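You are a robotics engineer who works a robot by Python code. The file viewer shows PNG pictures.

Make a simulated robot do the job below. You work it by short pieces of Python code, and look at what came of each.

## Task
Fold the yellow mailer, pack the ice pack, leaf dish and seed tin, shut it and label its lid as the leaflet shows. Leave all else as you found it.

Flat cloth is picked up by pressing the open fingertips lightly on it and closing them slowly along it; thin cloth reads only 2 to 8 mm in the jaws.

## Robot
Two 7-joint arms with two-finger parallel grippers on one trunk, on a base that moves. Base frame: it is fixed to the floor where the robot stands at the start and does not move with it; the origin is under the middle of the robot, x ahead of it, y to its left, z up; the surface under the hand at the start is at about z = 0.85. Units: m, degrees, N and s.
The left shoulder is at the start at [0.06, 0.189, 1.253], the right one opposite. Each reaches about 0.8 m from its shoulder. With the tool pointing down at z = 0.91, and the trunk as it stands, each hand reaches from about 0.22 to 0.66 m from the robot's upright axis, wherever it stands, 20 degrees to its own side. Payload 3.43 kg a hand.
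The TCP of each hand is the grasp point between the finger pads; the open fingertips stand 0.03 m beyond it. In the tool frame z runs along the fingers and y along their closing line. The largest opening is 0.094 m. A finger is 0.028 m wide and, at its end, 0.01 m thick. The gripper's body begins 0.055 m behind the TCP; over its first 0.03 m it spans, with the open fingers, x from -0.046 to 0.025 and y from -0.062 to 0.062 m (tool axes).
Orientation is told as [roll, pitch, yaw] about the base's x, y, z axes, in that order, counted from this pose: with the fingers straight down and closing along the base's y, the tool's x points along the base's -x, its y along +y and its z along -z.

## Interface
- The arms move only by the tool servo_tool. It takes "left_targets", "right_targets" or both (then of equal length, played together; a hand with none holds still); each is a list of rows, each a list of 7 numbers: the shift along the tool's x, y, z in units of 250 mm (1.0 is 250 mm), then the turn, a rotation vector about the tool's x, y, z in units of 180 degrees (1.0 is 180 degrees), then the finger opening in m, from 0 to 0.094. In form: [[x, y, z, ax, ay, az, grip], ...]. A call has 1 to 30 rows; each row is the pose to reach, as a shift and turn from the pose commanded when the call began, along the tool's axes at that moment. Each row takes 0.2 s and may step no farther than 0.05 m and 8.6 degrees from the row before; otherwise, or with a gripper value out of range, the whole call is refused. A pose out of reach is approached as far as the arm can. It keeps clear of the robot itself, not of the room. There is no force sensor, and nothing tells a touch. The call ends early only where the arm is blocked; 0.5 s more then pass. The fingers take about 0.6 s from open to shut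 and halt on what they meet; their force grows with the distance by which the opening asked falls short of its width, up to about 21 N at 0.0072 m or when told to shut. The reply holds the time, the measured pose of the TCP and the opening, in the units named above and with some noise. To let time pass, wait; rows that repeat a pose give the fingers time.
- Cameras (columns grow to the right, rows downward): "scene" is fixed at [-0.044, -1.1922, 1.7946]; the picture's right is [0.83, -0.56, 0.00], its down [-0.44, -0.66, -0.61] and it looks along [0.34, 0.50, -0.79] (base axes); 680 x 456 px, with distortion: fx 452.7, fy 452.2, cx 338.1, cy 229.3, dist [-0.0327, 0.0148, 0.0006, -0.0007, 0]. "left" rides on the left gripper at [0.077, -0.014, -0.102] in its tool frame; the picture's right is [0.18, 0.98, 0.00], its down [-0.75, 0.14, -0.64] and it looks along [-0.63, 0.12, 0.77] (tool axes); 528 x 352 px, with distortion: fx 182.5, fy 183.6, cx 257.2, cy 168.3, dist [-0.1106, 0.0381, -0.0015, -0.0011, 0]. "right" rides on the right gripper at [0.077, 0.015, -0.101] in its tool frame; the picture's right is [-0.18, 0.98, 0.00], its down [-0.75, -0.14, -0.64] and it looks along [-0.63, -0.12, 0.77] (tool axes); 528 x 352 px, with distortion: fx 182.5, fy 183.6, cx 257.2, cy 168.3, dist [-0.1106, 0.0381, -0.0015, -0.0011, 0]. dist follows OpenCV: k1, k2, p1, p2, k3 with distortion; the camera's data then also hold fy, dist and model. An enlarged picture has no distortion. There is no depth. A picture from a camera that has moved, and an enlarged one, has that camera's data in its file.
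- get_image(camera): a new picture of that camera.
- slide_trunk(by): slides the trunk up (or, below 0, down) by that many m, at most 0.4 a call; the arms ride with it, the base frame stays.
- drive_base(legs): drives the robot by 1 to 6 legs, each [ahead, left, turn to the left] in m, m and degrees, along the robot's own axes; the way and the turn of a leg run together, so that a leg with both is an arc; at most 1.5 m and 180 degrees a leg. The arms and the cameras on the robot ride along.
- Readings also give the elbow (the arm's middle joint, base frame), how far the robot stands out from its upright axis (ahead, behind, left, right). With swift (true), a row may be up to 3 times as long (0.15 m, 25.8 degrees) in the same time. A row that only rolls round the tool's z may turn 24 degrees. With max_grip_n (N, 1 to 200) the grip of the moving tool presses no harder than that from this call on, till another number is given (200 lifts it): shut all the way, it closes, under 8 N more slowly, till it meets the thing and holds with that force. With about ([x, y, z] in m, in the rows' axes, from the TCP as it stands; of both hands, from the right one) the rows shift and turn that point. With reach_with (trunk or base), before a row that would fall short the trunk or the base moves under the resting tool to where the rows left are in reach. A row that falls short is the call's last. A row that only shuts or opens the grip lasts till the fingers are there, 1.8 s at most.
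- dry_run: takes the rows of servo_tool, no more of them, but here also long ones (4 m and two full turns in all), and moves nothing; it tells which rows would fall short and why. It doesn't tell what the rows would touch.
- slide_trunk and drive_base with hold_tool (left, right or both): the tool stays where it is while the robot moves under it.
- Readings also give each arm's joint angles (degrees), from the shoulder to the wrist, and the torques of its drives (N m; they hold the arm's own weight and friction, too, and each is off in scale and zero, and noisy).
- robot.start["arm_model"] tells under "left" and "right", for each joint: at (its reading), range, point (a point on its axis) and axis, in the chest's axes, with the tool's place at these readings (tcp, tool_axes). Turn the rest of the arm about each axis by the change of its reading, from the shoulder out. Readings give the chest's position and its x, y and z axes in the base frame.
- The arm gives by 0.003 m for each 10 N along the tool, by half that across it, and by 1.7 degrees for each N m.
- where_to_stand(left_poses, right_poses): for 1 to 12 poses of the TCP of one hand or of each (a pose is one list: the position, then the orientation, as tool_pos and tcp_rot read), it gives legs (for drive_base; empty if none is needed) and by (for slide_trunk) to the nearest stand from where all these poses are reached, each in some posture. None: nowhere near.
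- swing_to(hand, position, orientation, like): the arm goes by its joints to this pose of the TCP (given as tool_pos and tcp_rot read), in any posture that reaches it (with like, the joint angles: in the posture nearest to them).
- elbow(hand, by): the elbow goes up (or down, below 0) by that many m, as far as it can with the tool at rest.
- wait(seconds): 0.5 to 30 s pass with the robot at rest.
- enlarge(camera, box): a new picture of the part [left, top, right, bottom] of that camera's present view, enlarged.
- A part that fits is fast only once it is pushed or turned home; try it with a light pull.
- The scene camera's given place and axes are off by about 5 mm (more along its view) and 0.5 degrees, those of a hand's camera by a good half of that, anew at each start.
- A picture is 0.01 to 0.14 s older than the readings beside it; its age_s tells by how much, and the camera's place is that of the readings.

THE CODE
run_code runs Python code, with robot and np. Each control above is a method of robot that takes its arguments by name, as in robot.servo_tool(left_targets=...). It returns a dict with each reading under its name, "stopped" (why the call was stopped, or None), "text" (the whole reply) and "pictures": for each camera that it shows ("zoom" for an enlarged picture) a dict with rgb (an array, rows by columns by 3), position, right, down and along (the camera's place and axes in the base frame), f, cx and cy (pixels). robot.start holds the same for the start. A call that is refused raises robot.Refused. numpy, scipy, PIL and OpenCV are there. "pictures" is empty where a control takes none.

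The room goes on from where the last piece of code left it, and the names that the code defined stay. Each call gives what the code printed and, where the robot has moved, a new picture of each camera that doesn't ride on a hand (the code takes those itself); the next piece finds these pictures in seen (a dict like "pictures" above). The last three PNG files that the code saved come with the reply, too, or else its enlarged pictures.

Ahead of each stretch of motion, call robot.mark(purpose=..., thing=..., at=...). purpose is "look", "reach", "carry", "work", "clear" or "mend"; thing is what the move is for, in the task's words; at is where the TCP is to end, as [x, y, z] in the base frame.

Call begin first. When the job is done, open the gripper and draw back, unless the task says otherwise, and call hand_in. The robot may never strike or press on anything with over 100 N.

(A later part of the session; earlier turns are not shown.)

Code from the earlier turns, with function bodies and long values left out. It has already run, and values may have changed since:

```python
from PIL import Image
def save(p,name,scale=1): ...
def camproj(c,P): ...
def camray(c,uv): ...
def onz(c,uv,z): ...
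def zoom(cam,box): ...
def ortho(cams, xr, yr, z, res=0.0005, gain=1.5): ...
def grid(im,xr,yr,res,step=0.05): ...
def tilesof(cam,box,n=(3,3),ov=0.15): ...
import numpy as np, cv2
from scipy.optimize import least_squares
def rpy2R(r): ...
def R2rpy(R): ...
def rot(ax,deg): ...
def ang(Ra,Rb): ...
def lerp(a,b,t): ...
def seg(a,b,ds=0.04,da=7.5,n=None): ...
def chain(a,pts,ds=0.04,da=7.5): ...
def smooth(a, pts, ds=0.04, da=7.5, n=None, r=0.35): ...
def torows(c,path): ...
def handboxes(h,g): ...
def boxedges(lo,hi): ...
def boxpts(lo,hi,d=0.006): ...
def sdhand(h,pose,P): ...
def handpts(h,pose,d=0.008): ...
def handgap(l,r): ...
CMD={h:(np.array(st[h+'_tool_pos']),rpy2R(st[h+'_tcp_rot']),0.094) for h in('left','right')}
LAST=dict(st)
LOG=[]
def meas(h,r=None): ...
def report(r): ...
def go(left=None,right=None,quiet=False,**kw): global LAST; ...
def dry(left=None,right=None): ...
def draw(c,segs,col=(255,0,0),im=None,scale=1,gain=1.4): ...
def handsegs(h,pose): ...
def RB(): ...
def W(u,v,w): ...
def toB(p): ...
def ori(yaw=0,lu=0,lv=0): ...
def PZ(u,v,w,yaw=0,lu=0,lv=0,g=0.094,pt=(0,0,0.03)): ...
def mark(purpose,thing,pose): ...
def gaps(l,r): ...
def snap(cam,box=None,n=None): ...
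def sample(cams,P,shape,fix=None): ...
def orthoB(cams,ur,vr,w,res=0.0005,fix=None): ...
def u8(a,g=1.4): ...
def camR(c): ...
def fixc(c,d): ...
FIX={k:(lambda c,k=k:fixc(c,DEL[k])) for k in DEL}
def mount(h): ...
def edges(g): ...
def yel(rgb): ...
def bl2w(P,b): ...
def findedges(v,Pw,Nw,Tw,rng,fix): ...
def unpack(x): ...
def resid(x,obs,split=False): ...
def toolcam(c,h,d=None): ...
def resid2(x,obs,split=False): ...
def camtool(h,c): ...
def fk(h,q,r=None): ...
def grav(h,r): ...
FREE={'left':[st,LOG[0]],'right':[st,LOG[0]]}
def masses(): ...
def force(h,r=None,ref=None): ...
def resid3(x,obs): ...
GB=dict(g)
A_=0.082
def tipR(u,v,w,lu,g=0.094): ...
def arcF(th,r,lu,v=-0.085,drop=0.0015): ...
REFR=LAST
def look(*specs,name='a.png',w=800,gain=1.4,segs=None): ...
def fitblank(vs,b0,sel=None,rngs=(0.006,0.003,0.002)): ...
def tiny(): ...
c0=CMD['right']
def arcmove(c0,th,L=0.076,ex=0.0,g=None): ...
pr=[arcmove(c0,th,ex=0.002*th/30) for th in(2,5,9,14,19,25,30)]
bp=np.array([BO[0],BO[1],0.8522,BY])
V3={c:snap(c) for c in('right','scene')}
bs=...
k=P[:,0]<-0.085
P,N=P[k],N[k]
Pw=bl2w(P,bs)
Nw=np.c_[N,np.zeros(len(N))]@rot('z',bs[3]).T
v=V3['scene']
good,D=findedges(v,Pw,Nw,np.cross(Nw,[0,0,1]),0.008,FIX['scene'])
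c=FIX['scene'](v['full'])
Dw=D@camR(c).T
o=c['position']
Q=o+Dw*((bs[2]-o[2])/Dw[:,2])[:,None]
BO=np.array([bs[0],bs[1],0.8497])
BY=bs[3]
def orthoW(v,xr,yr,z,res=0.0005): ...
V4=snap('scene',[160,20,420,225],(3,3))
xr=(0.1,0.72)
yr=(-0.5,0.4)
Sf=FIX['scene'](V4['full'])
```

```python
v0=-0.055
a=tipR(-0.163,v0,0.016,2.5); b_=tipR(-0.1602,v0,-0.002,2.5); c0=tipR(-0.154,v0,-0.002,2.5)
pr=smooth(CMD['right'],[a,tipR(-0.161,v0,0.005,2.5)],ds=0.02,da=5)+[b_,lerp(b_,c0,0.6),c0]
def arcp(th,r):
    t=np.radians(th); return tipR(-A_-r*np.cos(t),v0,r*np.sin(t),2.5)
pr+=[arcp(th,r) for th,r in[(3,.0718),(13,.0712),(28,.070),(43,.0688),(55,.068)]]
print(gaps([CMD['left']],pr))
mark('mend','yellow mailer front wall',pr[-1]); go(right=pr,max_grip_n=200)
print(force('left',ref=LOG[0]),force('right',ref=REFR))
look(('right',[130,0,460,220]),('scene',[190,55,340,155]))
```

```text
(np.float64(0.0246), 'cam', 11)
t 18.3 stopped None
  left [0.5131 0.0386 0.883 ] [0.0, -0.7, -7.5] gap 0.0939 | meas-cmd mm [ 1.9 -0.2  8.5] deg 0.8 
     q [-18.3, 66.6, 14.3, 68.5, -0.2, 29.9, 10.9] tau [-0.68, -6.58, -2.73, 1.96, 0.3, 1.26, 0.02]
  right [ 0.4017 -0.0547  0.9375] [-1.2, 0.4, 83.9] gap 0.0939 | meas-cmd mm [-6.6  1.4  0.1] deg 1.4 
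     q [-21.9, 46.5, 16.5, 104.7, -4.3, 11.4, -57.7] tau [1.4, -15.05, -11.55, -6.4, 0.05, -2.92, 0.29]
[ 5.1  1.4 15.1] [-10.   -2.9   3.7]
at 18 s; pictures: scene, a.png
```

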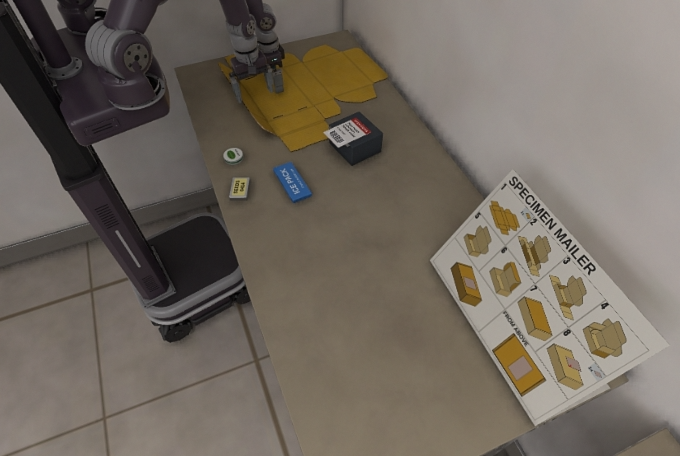

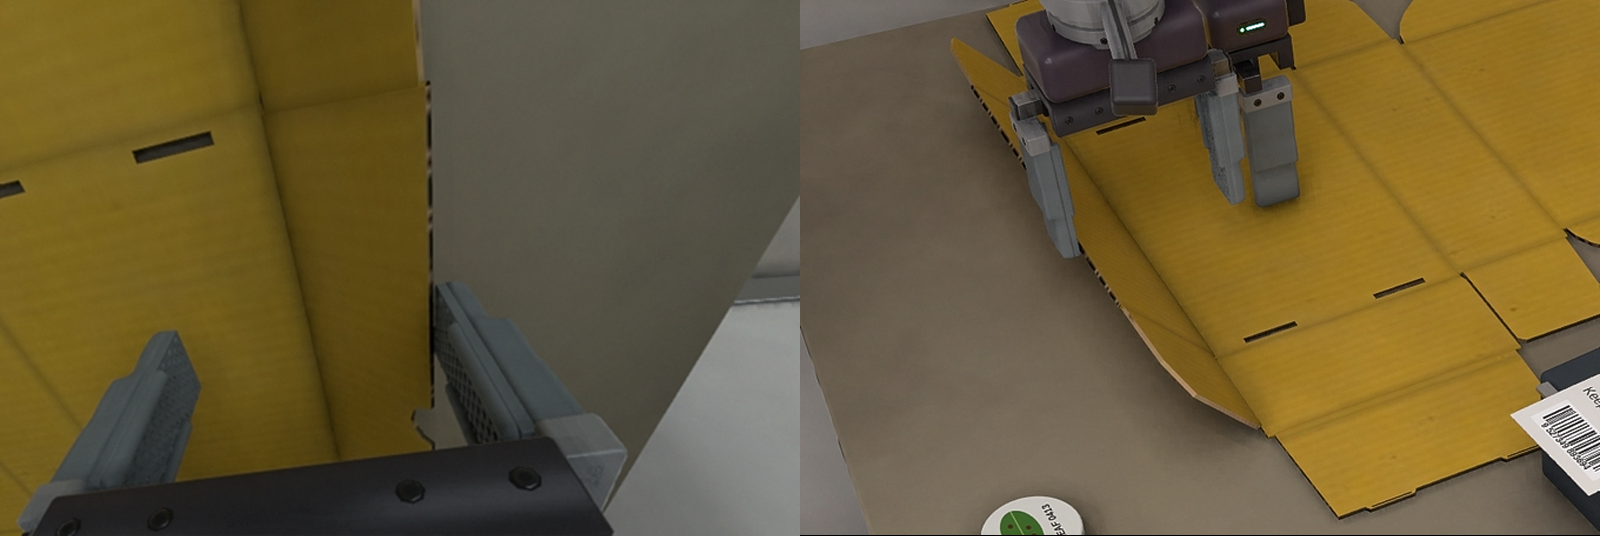

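```python
lib2=r'''
TH=0.003
def mir(P): return [(u,-v) for u,v in P]
a_,b_h=0.082,0.1246
PAN={}  # name: (parent, hinge point (u,v), hinge axis (u,v), outline)
PAN['base']=(None,None,None,[(-a_,-b_h),(-a_,b_h),(a_,b_h),(a_,-b_h)])
PAN['F']=('base',(-a_,0),(0,1),[(-a_,-.1235),(-.158,-.1235),(-.158,.1235),(-a_,.1235)])
PAN['B']=('base',(a_,0),(0,-1),[(a_,-.1235),(.158,-.1235),(.158,.1235),(a_,.1235)])
PAN['lid']=('B',(.1585,0),(0,-1),[(.1585,-.1155),(.3175,-.1155),(.3175,.1155),(.1585,.1155)])
PAN['T']=('lid',(.3172,0),(0,-1),[(.3172,-.1097),(.366,-.1097),(.382,-.103),(.3883,-.088),(.3883,.088),(.382,.103),(.366,.1097),(.3172,.1097)])
for s,n in((1,'L'),(-1,'R')):
    f=(lambda P:P) if s>0 else mir
    ear=[(.0845,.1225),(.0845,.196),(.0885,.1994),(.140,.1994),(.1527,.174),(.156,.1225)]
    PAN['eF'+n]=('F',(0,s*.1225),(s,0),f([(-u,v) for u,v in ear])); PAN['eB'+n]=('B',(0,s*.1225),(s,0),f(ear))
    PAN['o'+n]=('base',(0,s*b_h),(s,0),f([(-.0825,b_h),(-.0825,.2028),(.0825,.2028),(.0825,b_h)]))
    PAN['s'+n]=('o'+n,(0,s*.2028),(s,0),f([(-.0785,.2028),(-.0785,.2098),(.0785,.2098),(.0785,.2028)]))
    PAN['i'+n]=('s'+n,(0,s*.2098),(s,0),f([(-.0785,.2098),(-.0757,.2839),(-.058,.2839),(-.057,.287),(-.029,.287),(-.028,.2839),(.028,.2839),(.029,.287),(.057,.287),(.058,.2839),(.0757,.2839),(.0785,.2098)]))
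    PAN['w'+n]=('lid',(0,s*.1145),(s,0),f([(.162,.1145),(.1645,.126),(.172,.139),(.186,.154),(.205,.168),(.230,.182),(.287,.182),(.311,.1145)]))
HW=0.0015
def pT(name,an):
    par,p,ax,_=PAN[name]
    if par is None: return np.eye(3),np.zeros(3)
    R,t=pT(par,an); p=np.array([p[0],p[1],HW]); Q=rot([ax[0],ax[1],0],an.get(name,0)); return R@Q,R@(p-Q@p)+t
def ppt(name,an,u,v,w=TH):
    R,t=pT(name,an); return R@np.array([u,v,w])+t
def boxsegs(an,names=None,ws=(TH,)):
    S=[]
    for n in names or PAN:
        R,t=pT(n,an)
        for w in ws:
            P=[BO+RB()@(R@np.array([u,v,w])+t) for u,v in PAN[n][3]]; S+=[(P[i],P[(i+1)%len(P)]) for i in range(len(P))]
    return S
_PP={}
def panpts(n,d=0.005):
    if (n,d) not in _PP:
        O=np.array(PAN[n][3]); lo,hi=O.min(0),O.max(0); G=np.stack(np.meshgrid(np.arange(lo[0],hi[0],d),np.arange(lo[1],hi[1],d)),-1).reshape(-1,2)
        C=np.float32(O*1000); G=[p for p in G if cv2.pointPolygonTest(C,(p[0]*1000,p[1]*1000),False)>0]
        E=[np.linspace(O[i],O[(i+1)%len(O)],max(2,int(np.linalg.norm(O[i]-O[(i+1)%len(O)])/d*2))) for i in range(len(O))]
        Q=np.concatenate(([np.array(G)] if G else [])+E); _PP[n,d]=np.concatenate([np.c_[Q,np.full(len(Q),w)] for w in(0,TH)])
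    return _PP[n,d]
def boxgap(h,pose,an,names=None,skip=(),k=3):
    out=[]
    for n in names or PAN:
        if n in skip: continue
        R,t=pT(n,an); o=sdhand(h,pose,BO+(panpts(n)@R.T+t)@RB().T); m=min(o,key=o.get); out.append((round(float(o[m])*1000,1),n,m))
    return sorted(out)[:k]
'''
open('lib2.py','w').write(lib2); exec(lib2)
def refit(sel,box=None,b0=None):
    global BO,BY
    v=snap('scene',box or [190,25,400,175],(3,3)); b,P,r=fitblank([v],b0 if b0 is not None else [BO[0],BO[1],0.8522,BY],sel=sel,rngs=(0.009,0.006,0.003,0.002))
    r=r[0]; print('blank',b.round(4),'n',np.isfinite(r).sum(),'med mm',round(float(np.nanmedian(np.abs(r)))*1000,2)); BO=np.array([b[0],b[1],BO[2]]); BY=b[3]; return v
refit(lambda P:P[:,0]>-0.081)
AN={'F':47}
look(('right',[270,90,390,170]),('scene',[205,60,295,120]),('scene',[225,105,295,152]),('left',[0,0,528,250]),segs=boxsegs(AN))
print(toB(meas('right')[0]+meas('right')[1]@[0,.047,.03]),toB(CMD['right'][0]+CMD['right'][1]@[0,.047,.03]),toB(meas('left')[0]))
```

```text
blank [ 0.4948 -0.0104  0.8522 -5.0864] n 109 med mm 0.01
[-0.13511781 -0.05174552  0.05682304] [-0.12772093 -0.05195322  0.05570234] [0.01392972 0.05045969 0.0333    ]
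at 18 s; pictures: a.png
```

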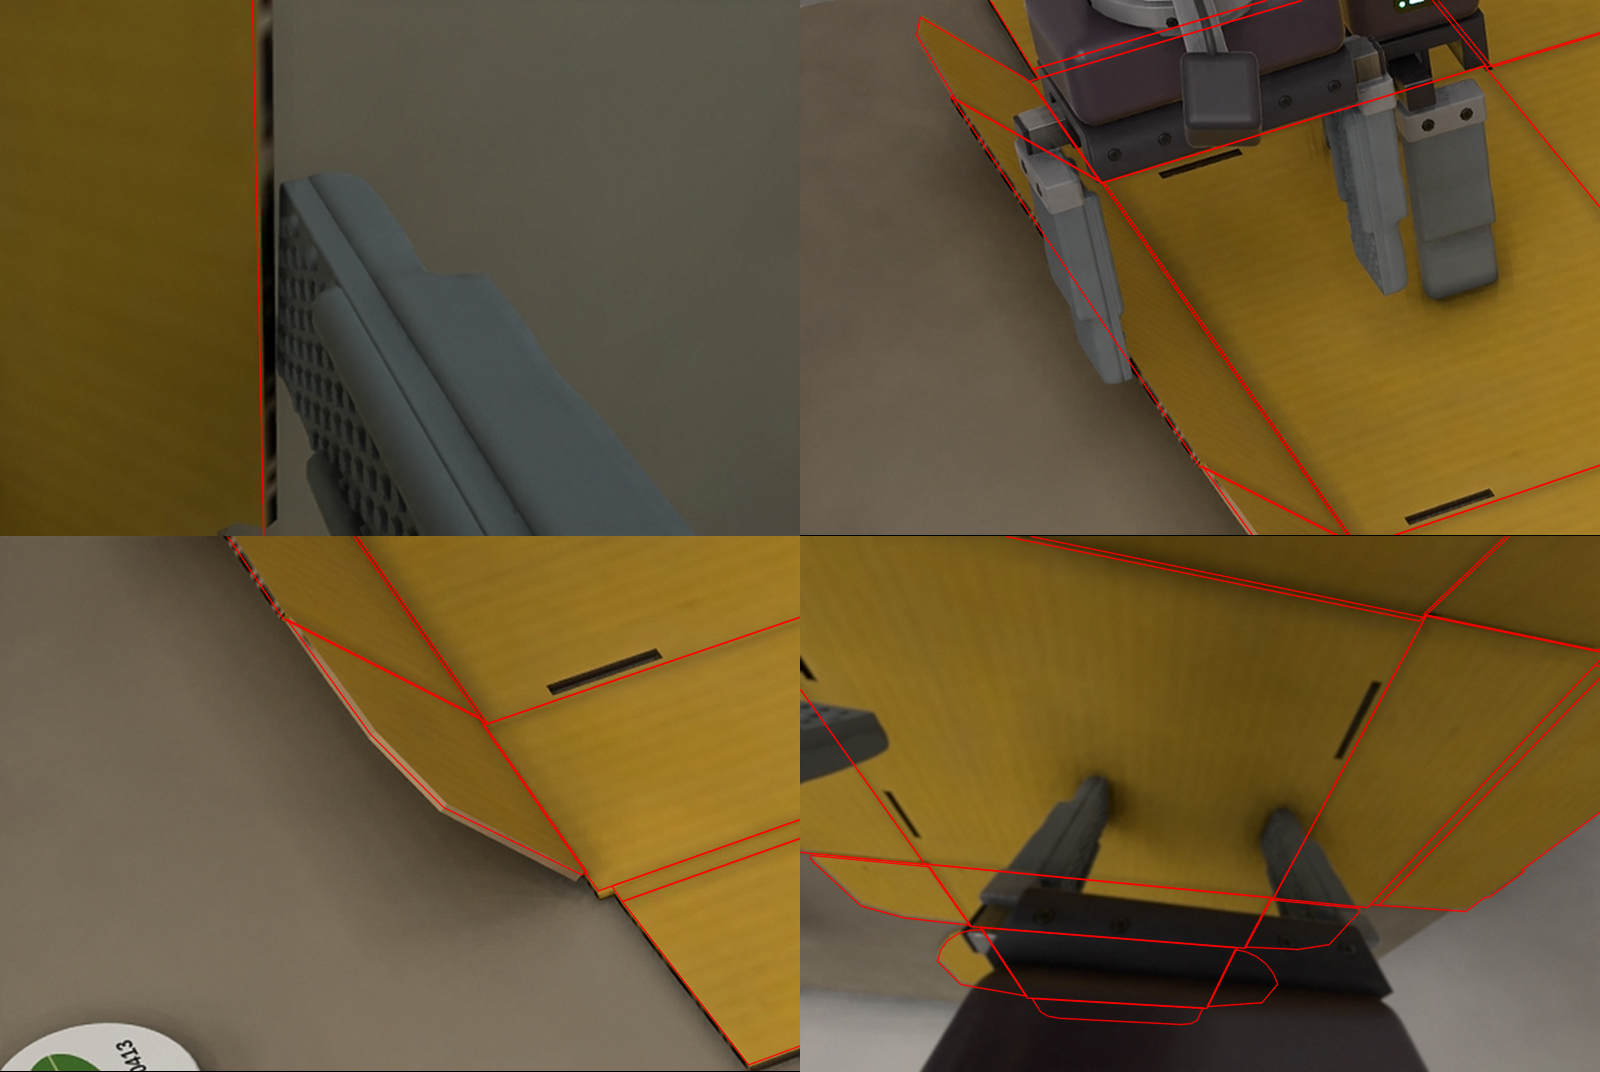

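```python
def arcF(th,r,lu,v,g):
    t=np.radians(th); return tipR(-A_-r*np.cos(t),v,HW+r*np.sin(t),lu,g)
pr=[arcF(*k) for k in[(56,.071,5,-.052,.094),(65,.071,9,-.052,.094),(74,.0705,13,-.052,.09),(81,.067,12,-.054,.08),(87,.061,8,-.060,.07),(94,.057,4,-.066,.06),(103,.056,0,-.07,.05),(112,.056,0,-.07,.045),(119,.056,0,-.07,.045),(123,.056,0,-.07,.045)]]
print(gaps([CMD['left']],pr))
mark('work','yellow mailer front wall',pr[-1]); go(right=pr)
print(force('left',ref=LOG[0]),force('right',ref=REFR))
refit(lambda P:P[:,0]>-0.081)
AN={'F':118}
look(('right',[100,0,430,220]),('scene',[205,60,340,150]),segs=boxsegs(AN,['base','F','eFL','eFR']))
print(toB(meas('right')[0]+meas('right')[1]@[0,.0225,.03]))
```

```text
(np.float64(0.0228), 'cam', 0)
t 20.6 stopped None
  left [0.513  0.0385 0.8829] [0.1, -0.6, -7.6] gap 0.0938 | meas-cmd mm [ 1.8 -0.3  8.4] deg 0.7 
     q [-18.4, 66.4, 14.4, 68.7, -0.2, 29.9, 10.9] tau [0.21, -6.81, -2.97, 1.44, 0.13, 0.84, 0.06]
  right [ 0.4579 -0.0766  0.9287] [0.6, -0.2, 85.0] gap 0.0452 | meas-cmd mm [-1.8  1.   0.5] deg 0.6 
     q [-15.7, 57.4, 4.9, 98.1, 0.8, 19.9, -70.0] tau [0.47, -13.75, -8.52, -3.14, -0.32, -0.88, 0.1]
[ 3.1 -0.  16.3] [-2.  -0.2  2.6]
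blank [ 0.4954 -0.0107  0.8522 -4.7333] n 88 med mm 0.0
[-0.05473519 -0.06856545  0.04923744]
at 21 s; pictures: scene, a.png
```

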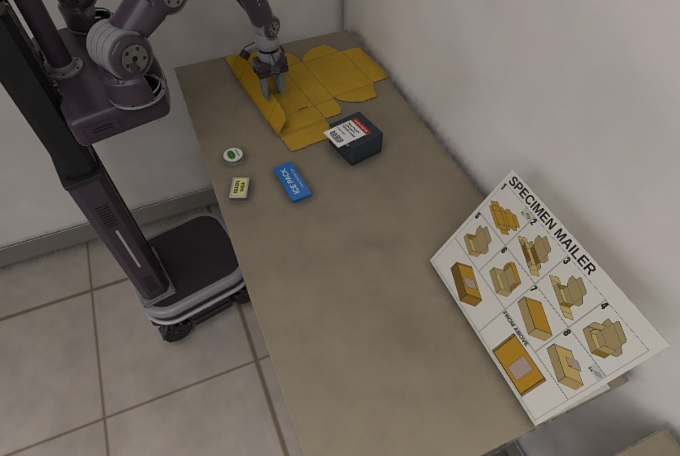

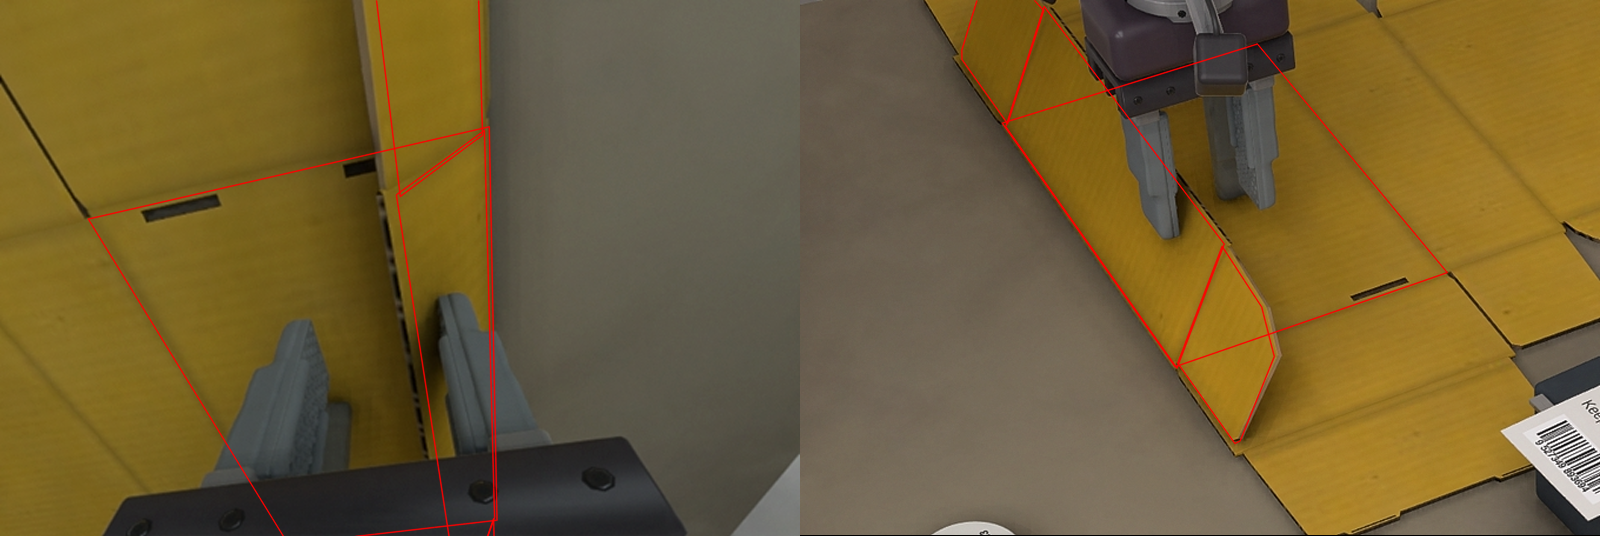

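```python
e=tipR(-0.104,-0.10,0.052,0,0.075)
pr=smooth(CMD['right'],[tipR(-0.08,-0.078,0.054,0,0.07),e],ds=0.015)
mark('clear','yellow mailer front wall',e); go(right=pr)
def edgefit(vs,names,an0,rng=(0.012,0.006,0.003),free=None):
    pass
AN={'F':95}
look(('right',[100,0,430,220]),('scene',[205,60,340,150]),segs=boxsegs(AN,['base','F','eFL','eFR']))
```

```text
t 22.1 stopped None
  left [0.5128 0.0385 0.8829] [0.1, -0.5, -7.6] gap 0.0942 | meas-cmd mm [ 1.6 -0.3  8.4] deg 0.6 
     q [-18.4, 66.4, 14.4, 68.8, -0.1, 30.0, 10.9] tau [0.11, -7.37, -3.28, 1.4, 0.11, 0.53, 0.06]
  right [ 0.4209 -0.1032  0.9323] [-0.2, 0.0, 85.3] gap 0.0753 | meas-cmd mm [0.  1.7 0.6] deg 0.2 
     q [-13.4, 51.7, 8.9, 107.8, -0.1, 11.4, -71.8] tau [-0.37, -14.01, -8.16, -2.24, -0.12, -0.31, 0.13]
at 22 s; pictures: scene, a.png
```

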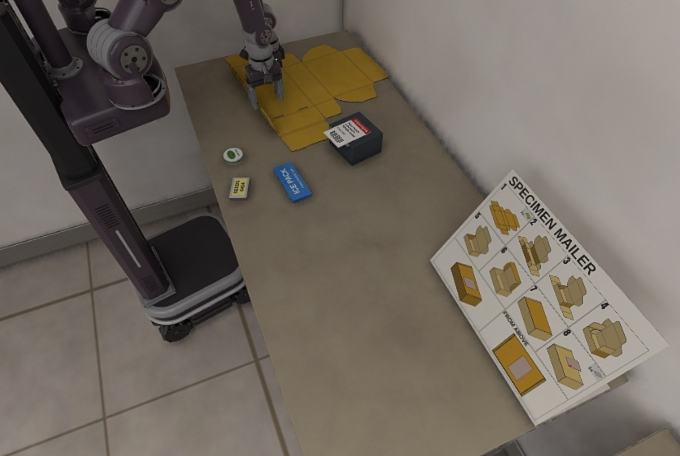

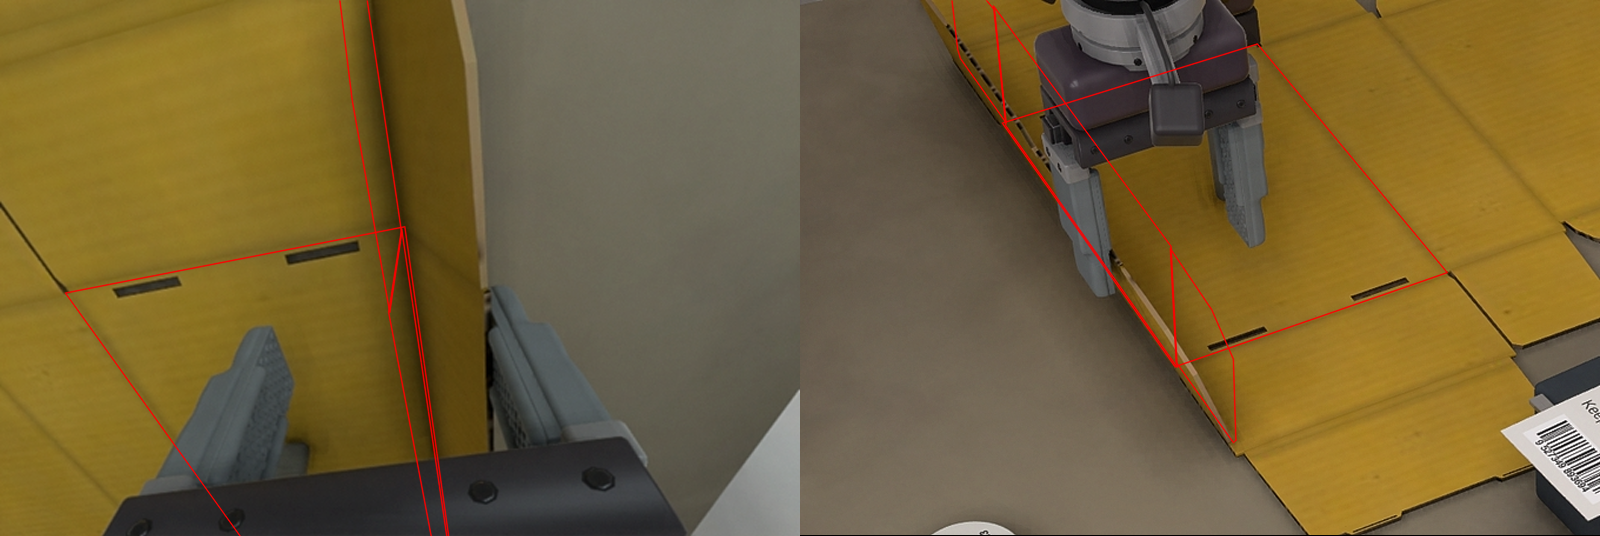

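```python
e=tipR(-0.128,-0.10,0.048,0,0.094)
mark('clear','yellow mailer front wall',e); go(right=seg(CMD['right'],e,n=2))
AN={'F':65}
look(('right',[200,0,430,154]),('scene',[205,60,340,150]),segs=boxsegs(AN,['base','F','eFL','eFR']))
```

```text
t 22.8 stopped None
  left [0.5128 0.0385 0.8829] [0.1, -0.5, -7.6] gap 0.0942 | meas-cmd mm [ 1.6 -0.3  8.4] deg 0.6 
     q [-18.4, 66.4, 14.4, 68.8, -0.1, 29.9, 10.9] tau [0.23, -7.29, -3.24, 1.36, 0.17, 0.56, 0.03]
  right [ 0.4051 -0.1033  0.9276] [-0.2, 0.0, 85.3] gap 0.0939 | meas-cmd mm [-1.3  0.4 -0.1] deg 0.2 
     q [-14.1, 50.8, 10.4, 110.1, -0.2, 8.5, -71.0] tau [0.0, -13.07, -7.98, -1.81, -0.04, -0.08, 0.03]
at 23 s; pictures: scene, a.png
```

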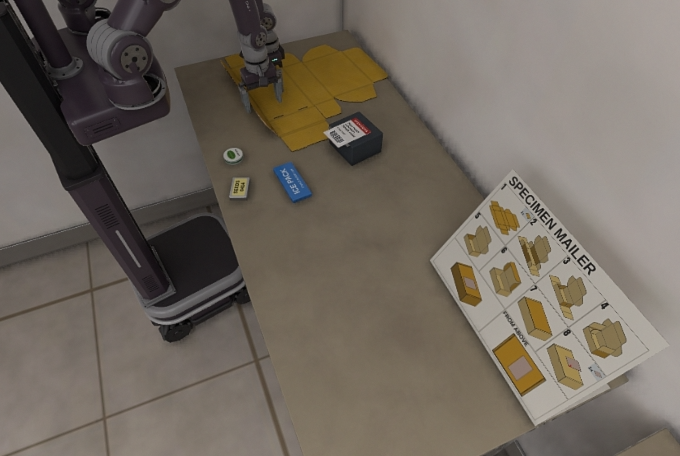

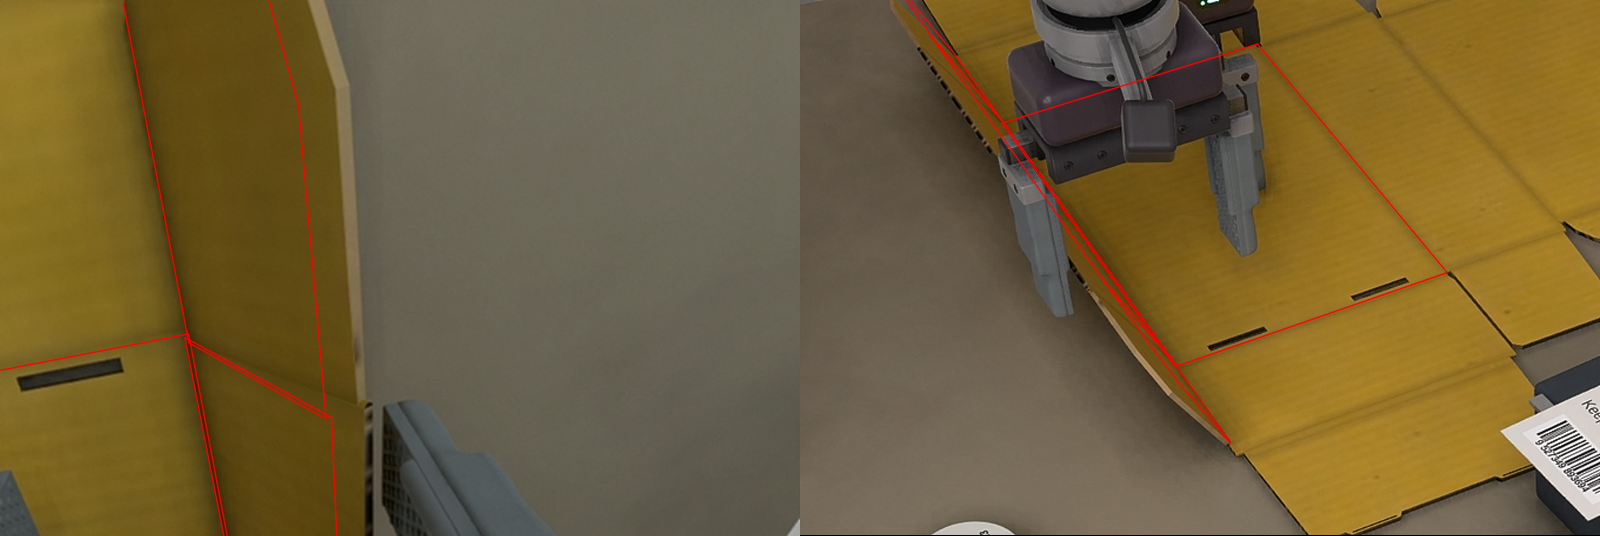

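```python
vv=-0.10
fw=[arcF(th,r,0,vv,g) for th,r,g in[(60,.059,.09),(75,.058,.08),(91,.057,.07),(107,.057,.06),(123,.057,.06),(138,.057,.06),(151,.057,.06),(161,.057,.06),(167,.057,.06),(168,.057,.06),(168,.057,.06)]]
bk=[arcF(th,r,0,vv,g) for th,r,g in[(158,.058,.06),(140,.059,.07),(118,.059,.08),(96,.058,.08),(77,.058,.08),(63,.059,.08)]]
print(gaps([CMD['left']],fw+bk))
mark('work','yellow mailer front wall',fw[-1]); go(right=fw+bk)
refit(lambda P:P[:,0]>-0.081)
AN={'F':85}
look(('right',[150,0,430,187]),('scene',[205,60,340,150]),segs=boxsegs(AN,['base','F','eFL','eFR']))
```

```text
(np.float64(0.041), 'body', 9)
t 26.7 stopped None
  left [0.5134 0.0389 0.8826] [0.1, -0.4, -7.9] gap 0.0942 | meas-cmd mm [2.2 0.1 8.1] deg 0.4 
     q [-18.4, 66.3, 14.4, 68.8, -0.1, 30.0, 10.7] tau [0.42, -7.72, -3.63, 0.77, 0.18, 0.2, 0.07]
  right [ 0.4185 -0.1036  0.9337] [-0.1, 0.0, 85.4] gap 0.0803 | meas-cmd mm [-0.1  1.1 -0.1] deg 0.2 
     q [-13.5, 50.1, 10.9, 107.3, -0.2, 11.5, -71.8] tau [-0.71, -12.67, -7.98, -2.27, -0.01, -0.18, 0.05]
blank [ 0.4954 -0.0109  0.8522 -4.5217] n 98 med mm 0.01
at 27 s; pictures: scene, a.png
```

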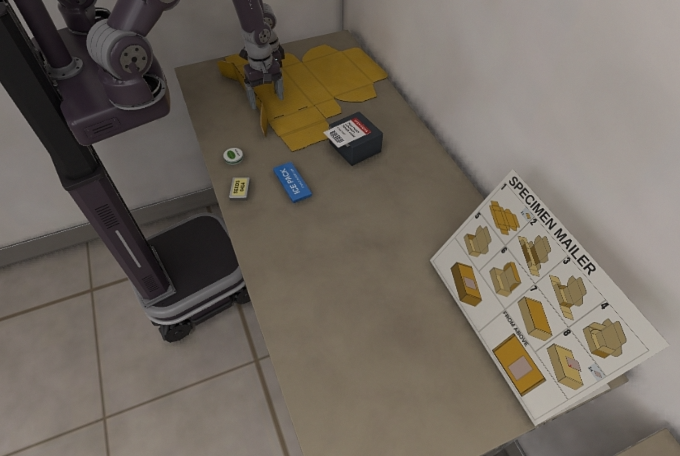

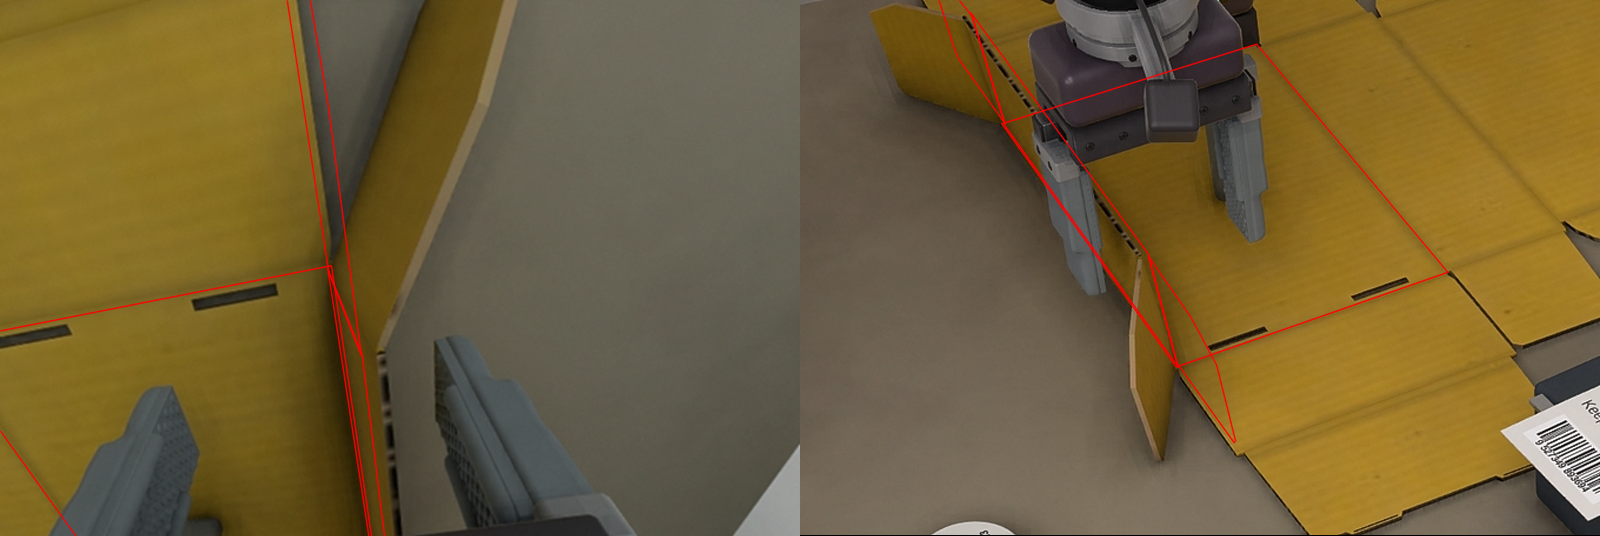

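```python
def fitang(picks,an,free):
    # picks: (camera picture, pixel, panel, (u,v,w))
    def f(x):
        A=dict(an); A.update(zip(free,x)); return np.concatenate([(camproj(c,BO+RB()@ppt(n,A,*p))[0]-np.array(px))/c['f']*1000 for c,px,n,p in picks])
    s=least_squares(f,[an.get(k,0) for k in free]); print(dict(zip(free,s.x.round(1))),s.fun.round(1)); return dict(zip(free,s.x))
AN={'F':82,'eFR':-25,'eFL':-50}
look(('scene',[212,45,272,85]),('scene',[245,105,305,145]),('right',[230,0,380,100]),('left',[330,0,528,132]),segs=boxsegs(AN,['F','eFL','eFR']))
```

```text
at 27 s; pictures: a.png
```

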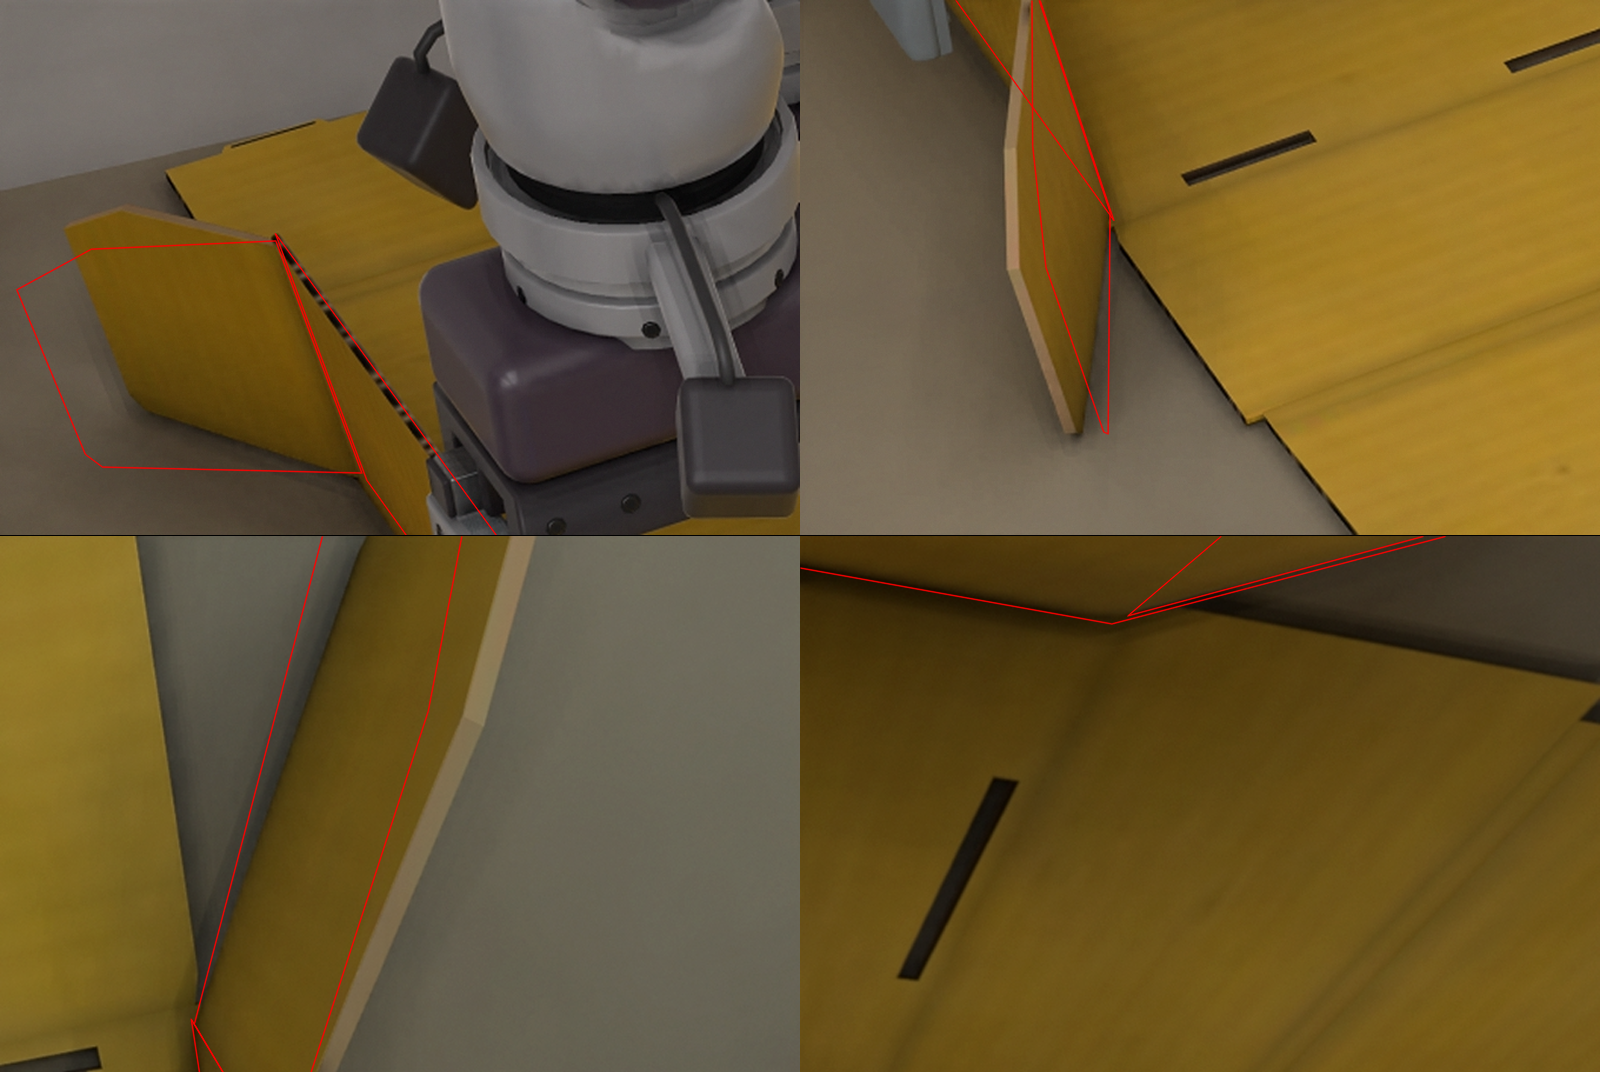

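```python
AN={'F':81,'eFR':-30,'eFL':-30}
CMD['right']=(CMD['right'][0]+[-0.0005,0.0008,0.0003],)+CMD['right'][1:]
def tipS(s,u,v,w,lean,g=0.094,yaw=0,lu=0):
    # outer pad's edge at (u,v,w); s=-1: right side, +1: left side; lean>0 points inward
    return PZ(u,v,w,yaw=yaw,lu=lu,lv=-s*lean,g=g,pt=(0,s*g/2,0.03))
hov=tipS(-1,0,-0.2885,0.012,2.5)
c=CMD['right']; up=(c[0]+[0,-0.005,0.06],c[1],0.094)
pr=smooth(c,[up,tipS(-1,-0.02,-0.27,0.125,2.5,yaw=25),tipS(-1,0,-0.2885,0.06,2.5),hov],da=8)
print(len(pr),gaps([CMD['left']],pr),min(boxgap('right',p,AN,['F','eFR'],k=1) for p in pr)); print(dry(right=pr))
mark('reach','yellow mailer right side flap',hov); go(right=pr)
REFR=LAST; FREE['right'].append(LAST)
def relpad(h,s,box,sel,b0=None):
    v=snap(h,box,(2,2)); b,P,r=fitblank([v],b0 if b0 is not None else [BO[0],BO[1],0.8522,BY],sel=sel); r=r[0]
    p,R=camtool(h,v['full']); q=(p+R@[0,s*CMD[h][2]/2,0.03]-np.array([b[0],b[1],BO[2]]))@rot('z',b[3]); cq=toB(CMD[h][0]+CMD[h][1]@[0,s*CMD[h][2]/2,0.03])
    print('n',np.isfinite(r).sum(),'pad by camera',q.round(4),'cmd',cq.round(4),'meas',toB(meas(h)[0]+meas(h)[1]@[0,s*CMD[h][2]/2,0.03]).round(4))
relpad('right',-1,[100,0,528,220],lambda P:(P[:,1]<-0.11)&(P[:,0]>-0.081))
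look(('right',[110,60,350,220]),('scene',[260,105,350,165]),segs=boxsegs(AN,['iR','oR','sR','eBR']))
```

```text
15 (np.float64(0.0658), 'j6', 0) [(16.4, 'F', 'f+t')]
every row is in reach
t 30.8 stopped None
  left [0.5134 0.0388 0.8826] [0.1, -0.4, -7.9] gap 0.0942 | meas-cmd mm [2.2 0.  8.1] deg 0.4 
     q [-18.3, 66.3, 14.5, 68.9, -0.1, 29.9, 10.6] tau [-0.32, -7.32, -3.89, 0.53, 0.29, 0.24, 0.13]
  right [ 0.4769 -0.2526  0.8945] [2.6, 0.2, -4.6] gap 0.0924 | meas-cmd mm [0.7 0.4 0.8] deg 0.2 
     q [10.0, 61.7, 8.9, 90.7, 7.8, 19.2, -12.7] tau [0.1, -15.01, -8.96, -2.59, -0.04, -0.12, 0.07]
n 36 pad by camera [ 0.0006 -0.2873  0.0116] cmd [ 0.     -0.2885  0.012 ] meas [ 0.0005 -0.288   0.0127]
at 31 s; pictures: scene, a.png
```

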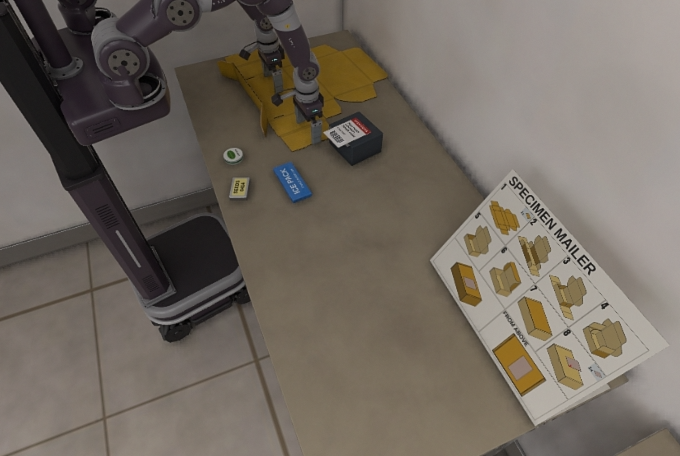

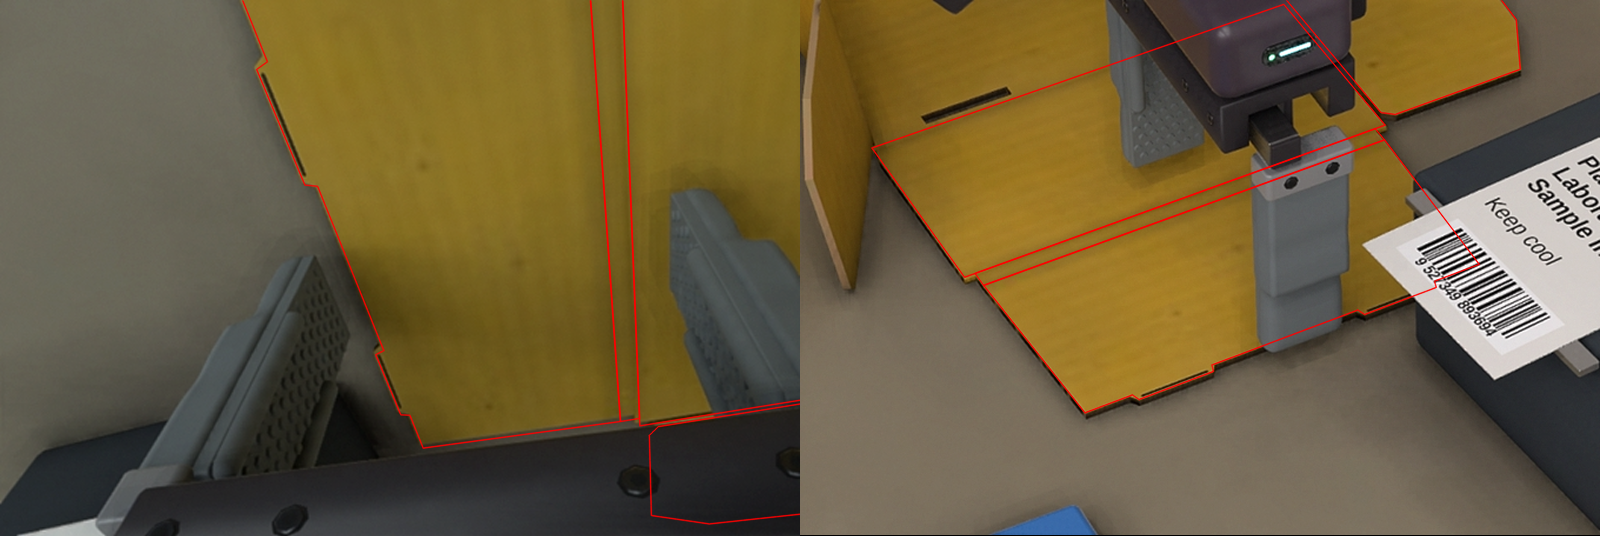

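```python
def rollpt(s,rho,dl,lean,g,u=0.0,off=0.0,dz=0):
    n='L' if s>0 else 'R'; p=ppt('i'+n,{'s'+n:rho/2,'i'+n:rho/2},u,s*(0.2839-dl),-off)
    return tipS(s,p[0],p[1],p[2]+dz,lean,g)
pr=[tipS(-1,0,-0.2880,0.004,2.5),tipS(-1,0,-0.2870,-0.002,2.5),tipS(-1,0,-0.2835,-0.002,2.5),tipS(-1,0,-0.2812,-0.002,2.5)]
pr+=[rollpt(-1,r,dl,l,0.094,off=0.0005) for r,dl,l in[(3,.003,2.5),(13,.0035,2.5),(28,.004,3),(43,.0045,6),(57,.005,10),(69,.0055,14)]]
mark('work','yellow mailer right side flap',pr[-1]); go(right=pr)
print(force('right',ref=REFR))
AN.update(sR=33,iR=33)
look(('right',[110,0,440,220]),('scene',[250,85,370,165]),segs=boxsegs(AN,['iR','oR','sR','eBR']))
```

```text
t 33.3 stopped None
  left [0.5121 0.0393 0.8831] [0.0, -0.3, -7.8] gap 0.0935 | meas-cmd mm [0.9 0.5 8.6] deg 0.3 
     q [-18.4, 66.3, 14.5, 68.9, 0.0, 30.0, 10.6] tau [0.41, -8.2, -4.49, -0.18, 0.12, -0.34, 0.15]
  right [ 0.4804 -0.2071  0.9598] [13.9, -0.4, -4.8] gap 0.0924 | meas-cmd mm [ 0.6 -0.2  0.8] deg 0.5 
     q [9.2, 51.2, 10.4, 95.1, 31.2, 27.6, -32.8] tau [0.22, -14.67, -9.36, -3.12, 0.06, 0.08, 0.13]
[ 0.1 -0.  -0.9]
at 33 s; pictures: scene, a.png
```

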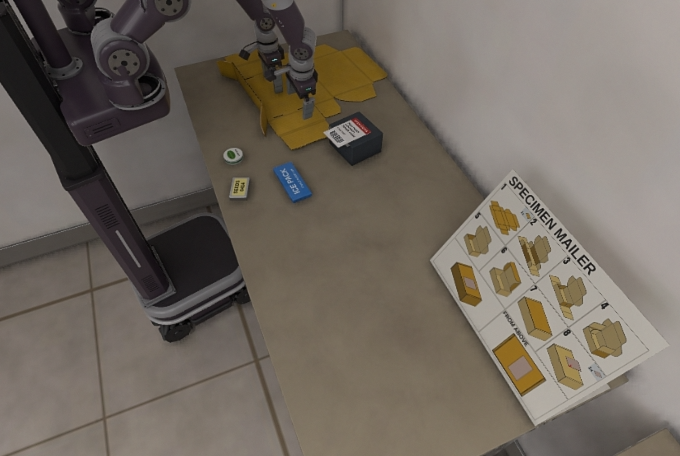

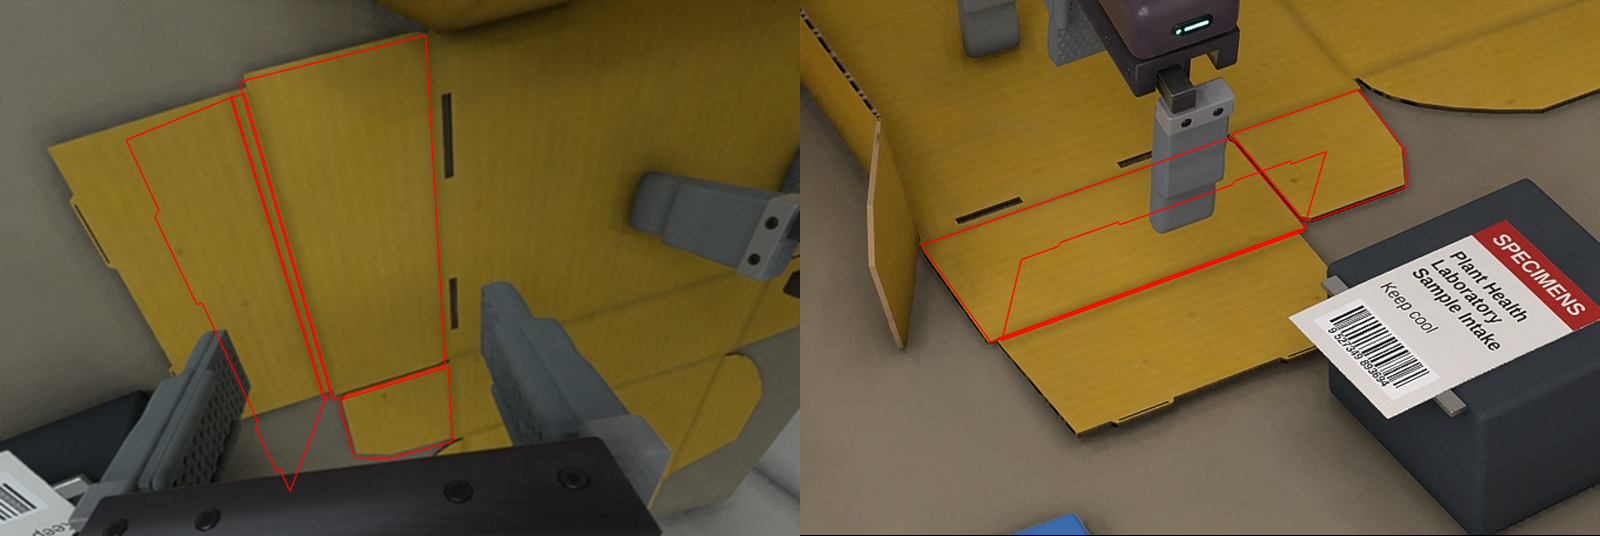

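```python
v=refit(lambda P:(P[:,0]>-0.081)&(P[:,1]>-0.205))
AN.update(sR=0,iR=0)
look(('right',[110,40,270,147]),('scene',[275,125,335,165]),segs=boxsegs(AN,['iR','oR','sR','eBR']))
```

```text
blank [ 0.4952 -0.0086  0.8522 -4.5436] n 79 med mm 0.01
at 33 s; pictures: a.png
```

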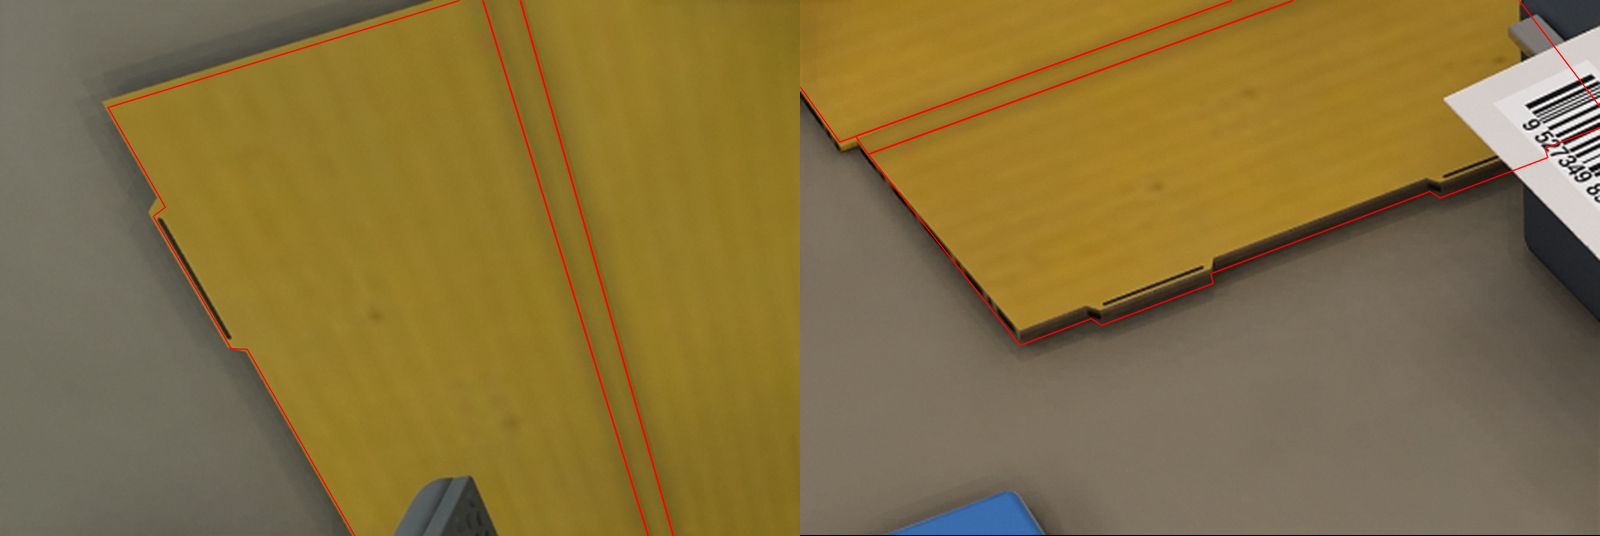

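```python
a=tipS(-1,0,-0.290,0.02,14); b_=tipS(-1,0,-0.2885,0.0004,14)
pr=smooth(CMD['right'],[a,tipS(-1,0,-0.2895,0.005,14)],ds=0.03)+[b_,tipS(-1,0,-0.284,0.0004,14),tipS(-1,0,-0.2812,0.0008,15)]
pr+=[rollpt(-1,r,dl,l,0.094,off=0.001) for r,dl,l in[(5,.004,18),(15,.0055,23),(28,.008,28),(42,.012,30),(56,.017,27),(68,.021,21)]]
print(dry(right=pr))
mark('mend','yellow mailer right side flap',pr[-1]); go(right=pr)
print(force('right',ref=REFR))
refit(lambda P:(P[:,0]>-0.081)&(P[:,1]>-0.125))
AN.update(sR=34,iR=34)
look(('right',[110,0,440,220]),('scene',[250,85,370,165]),segs=boxsegs(AN,['iR','oR','sR','eBR']))
```

```text
every row is in reach
t 36.3 stopped None
  left [0.5122 0.0393 0.8831] [0.0, -0.3, -7.7] gap 0.0936 | meas-cmd mm [1.  0.5 8.6] deg 0.3 
     q [-18.3, 66.3, 14.5, 68.9, -0.1, 30.0, 10.7] tau [0.03, -8.25, -4.33, -0.12, 0.34, -0.37, 0.01]
  right [ 0.4799 -0.2055  0.9491] [20.9, 0.2, -4.7] gap 0.0928 | meas-cmd mm [0.3 0.1 0.8] deg 0.3 
     q [12.1, 52.9, 13.3, 90.9, 40.6, 32.6, -43.7] tau [-1.13, -13.77, -8.48, -2.28, 0.36, 0.58, 0.1]
[ 0.6 -3.4  1.2]
blank [ 0.4954 -0.0083  0.8522 -4.4768] n 58 med mm 0.01
at 36 s; pictures: scene, a.png
```

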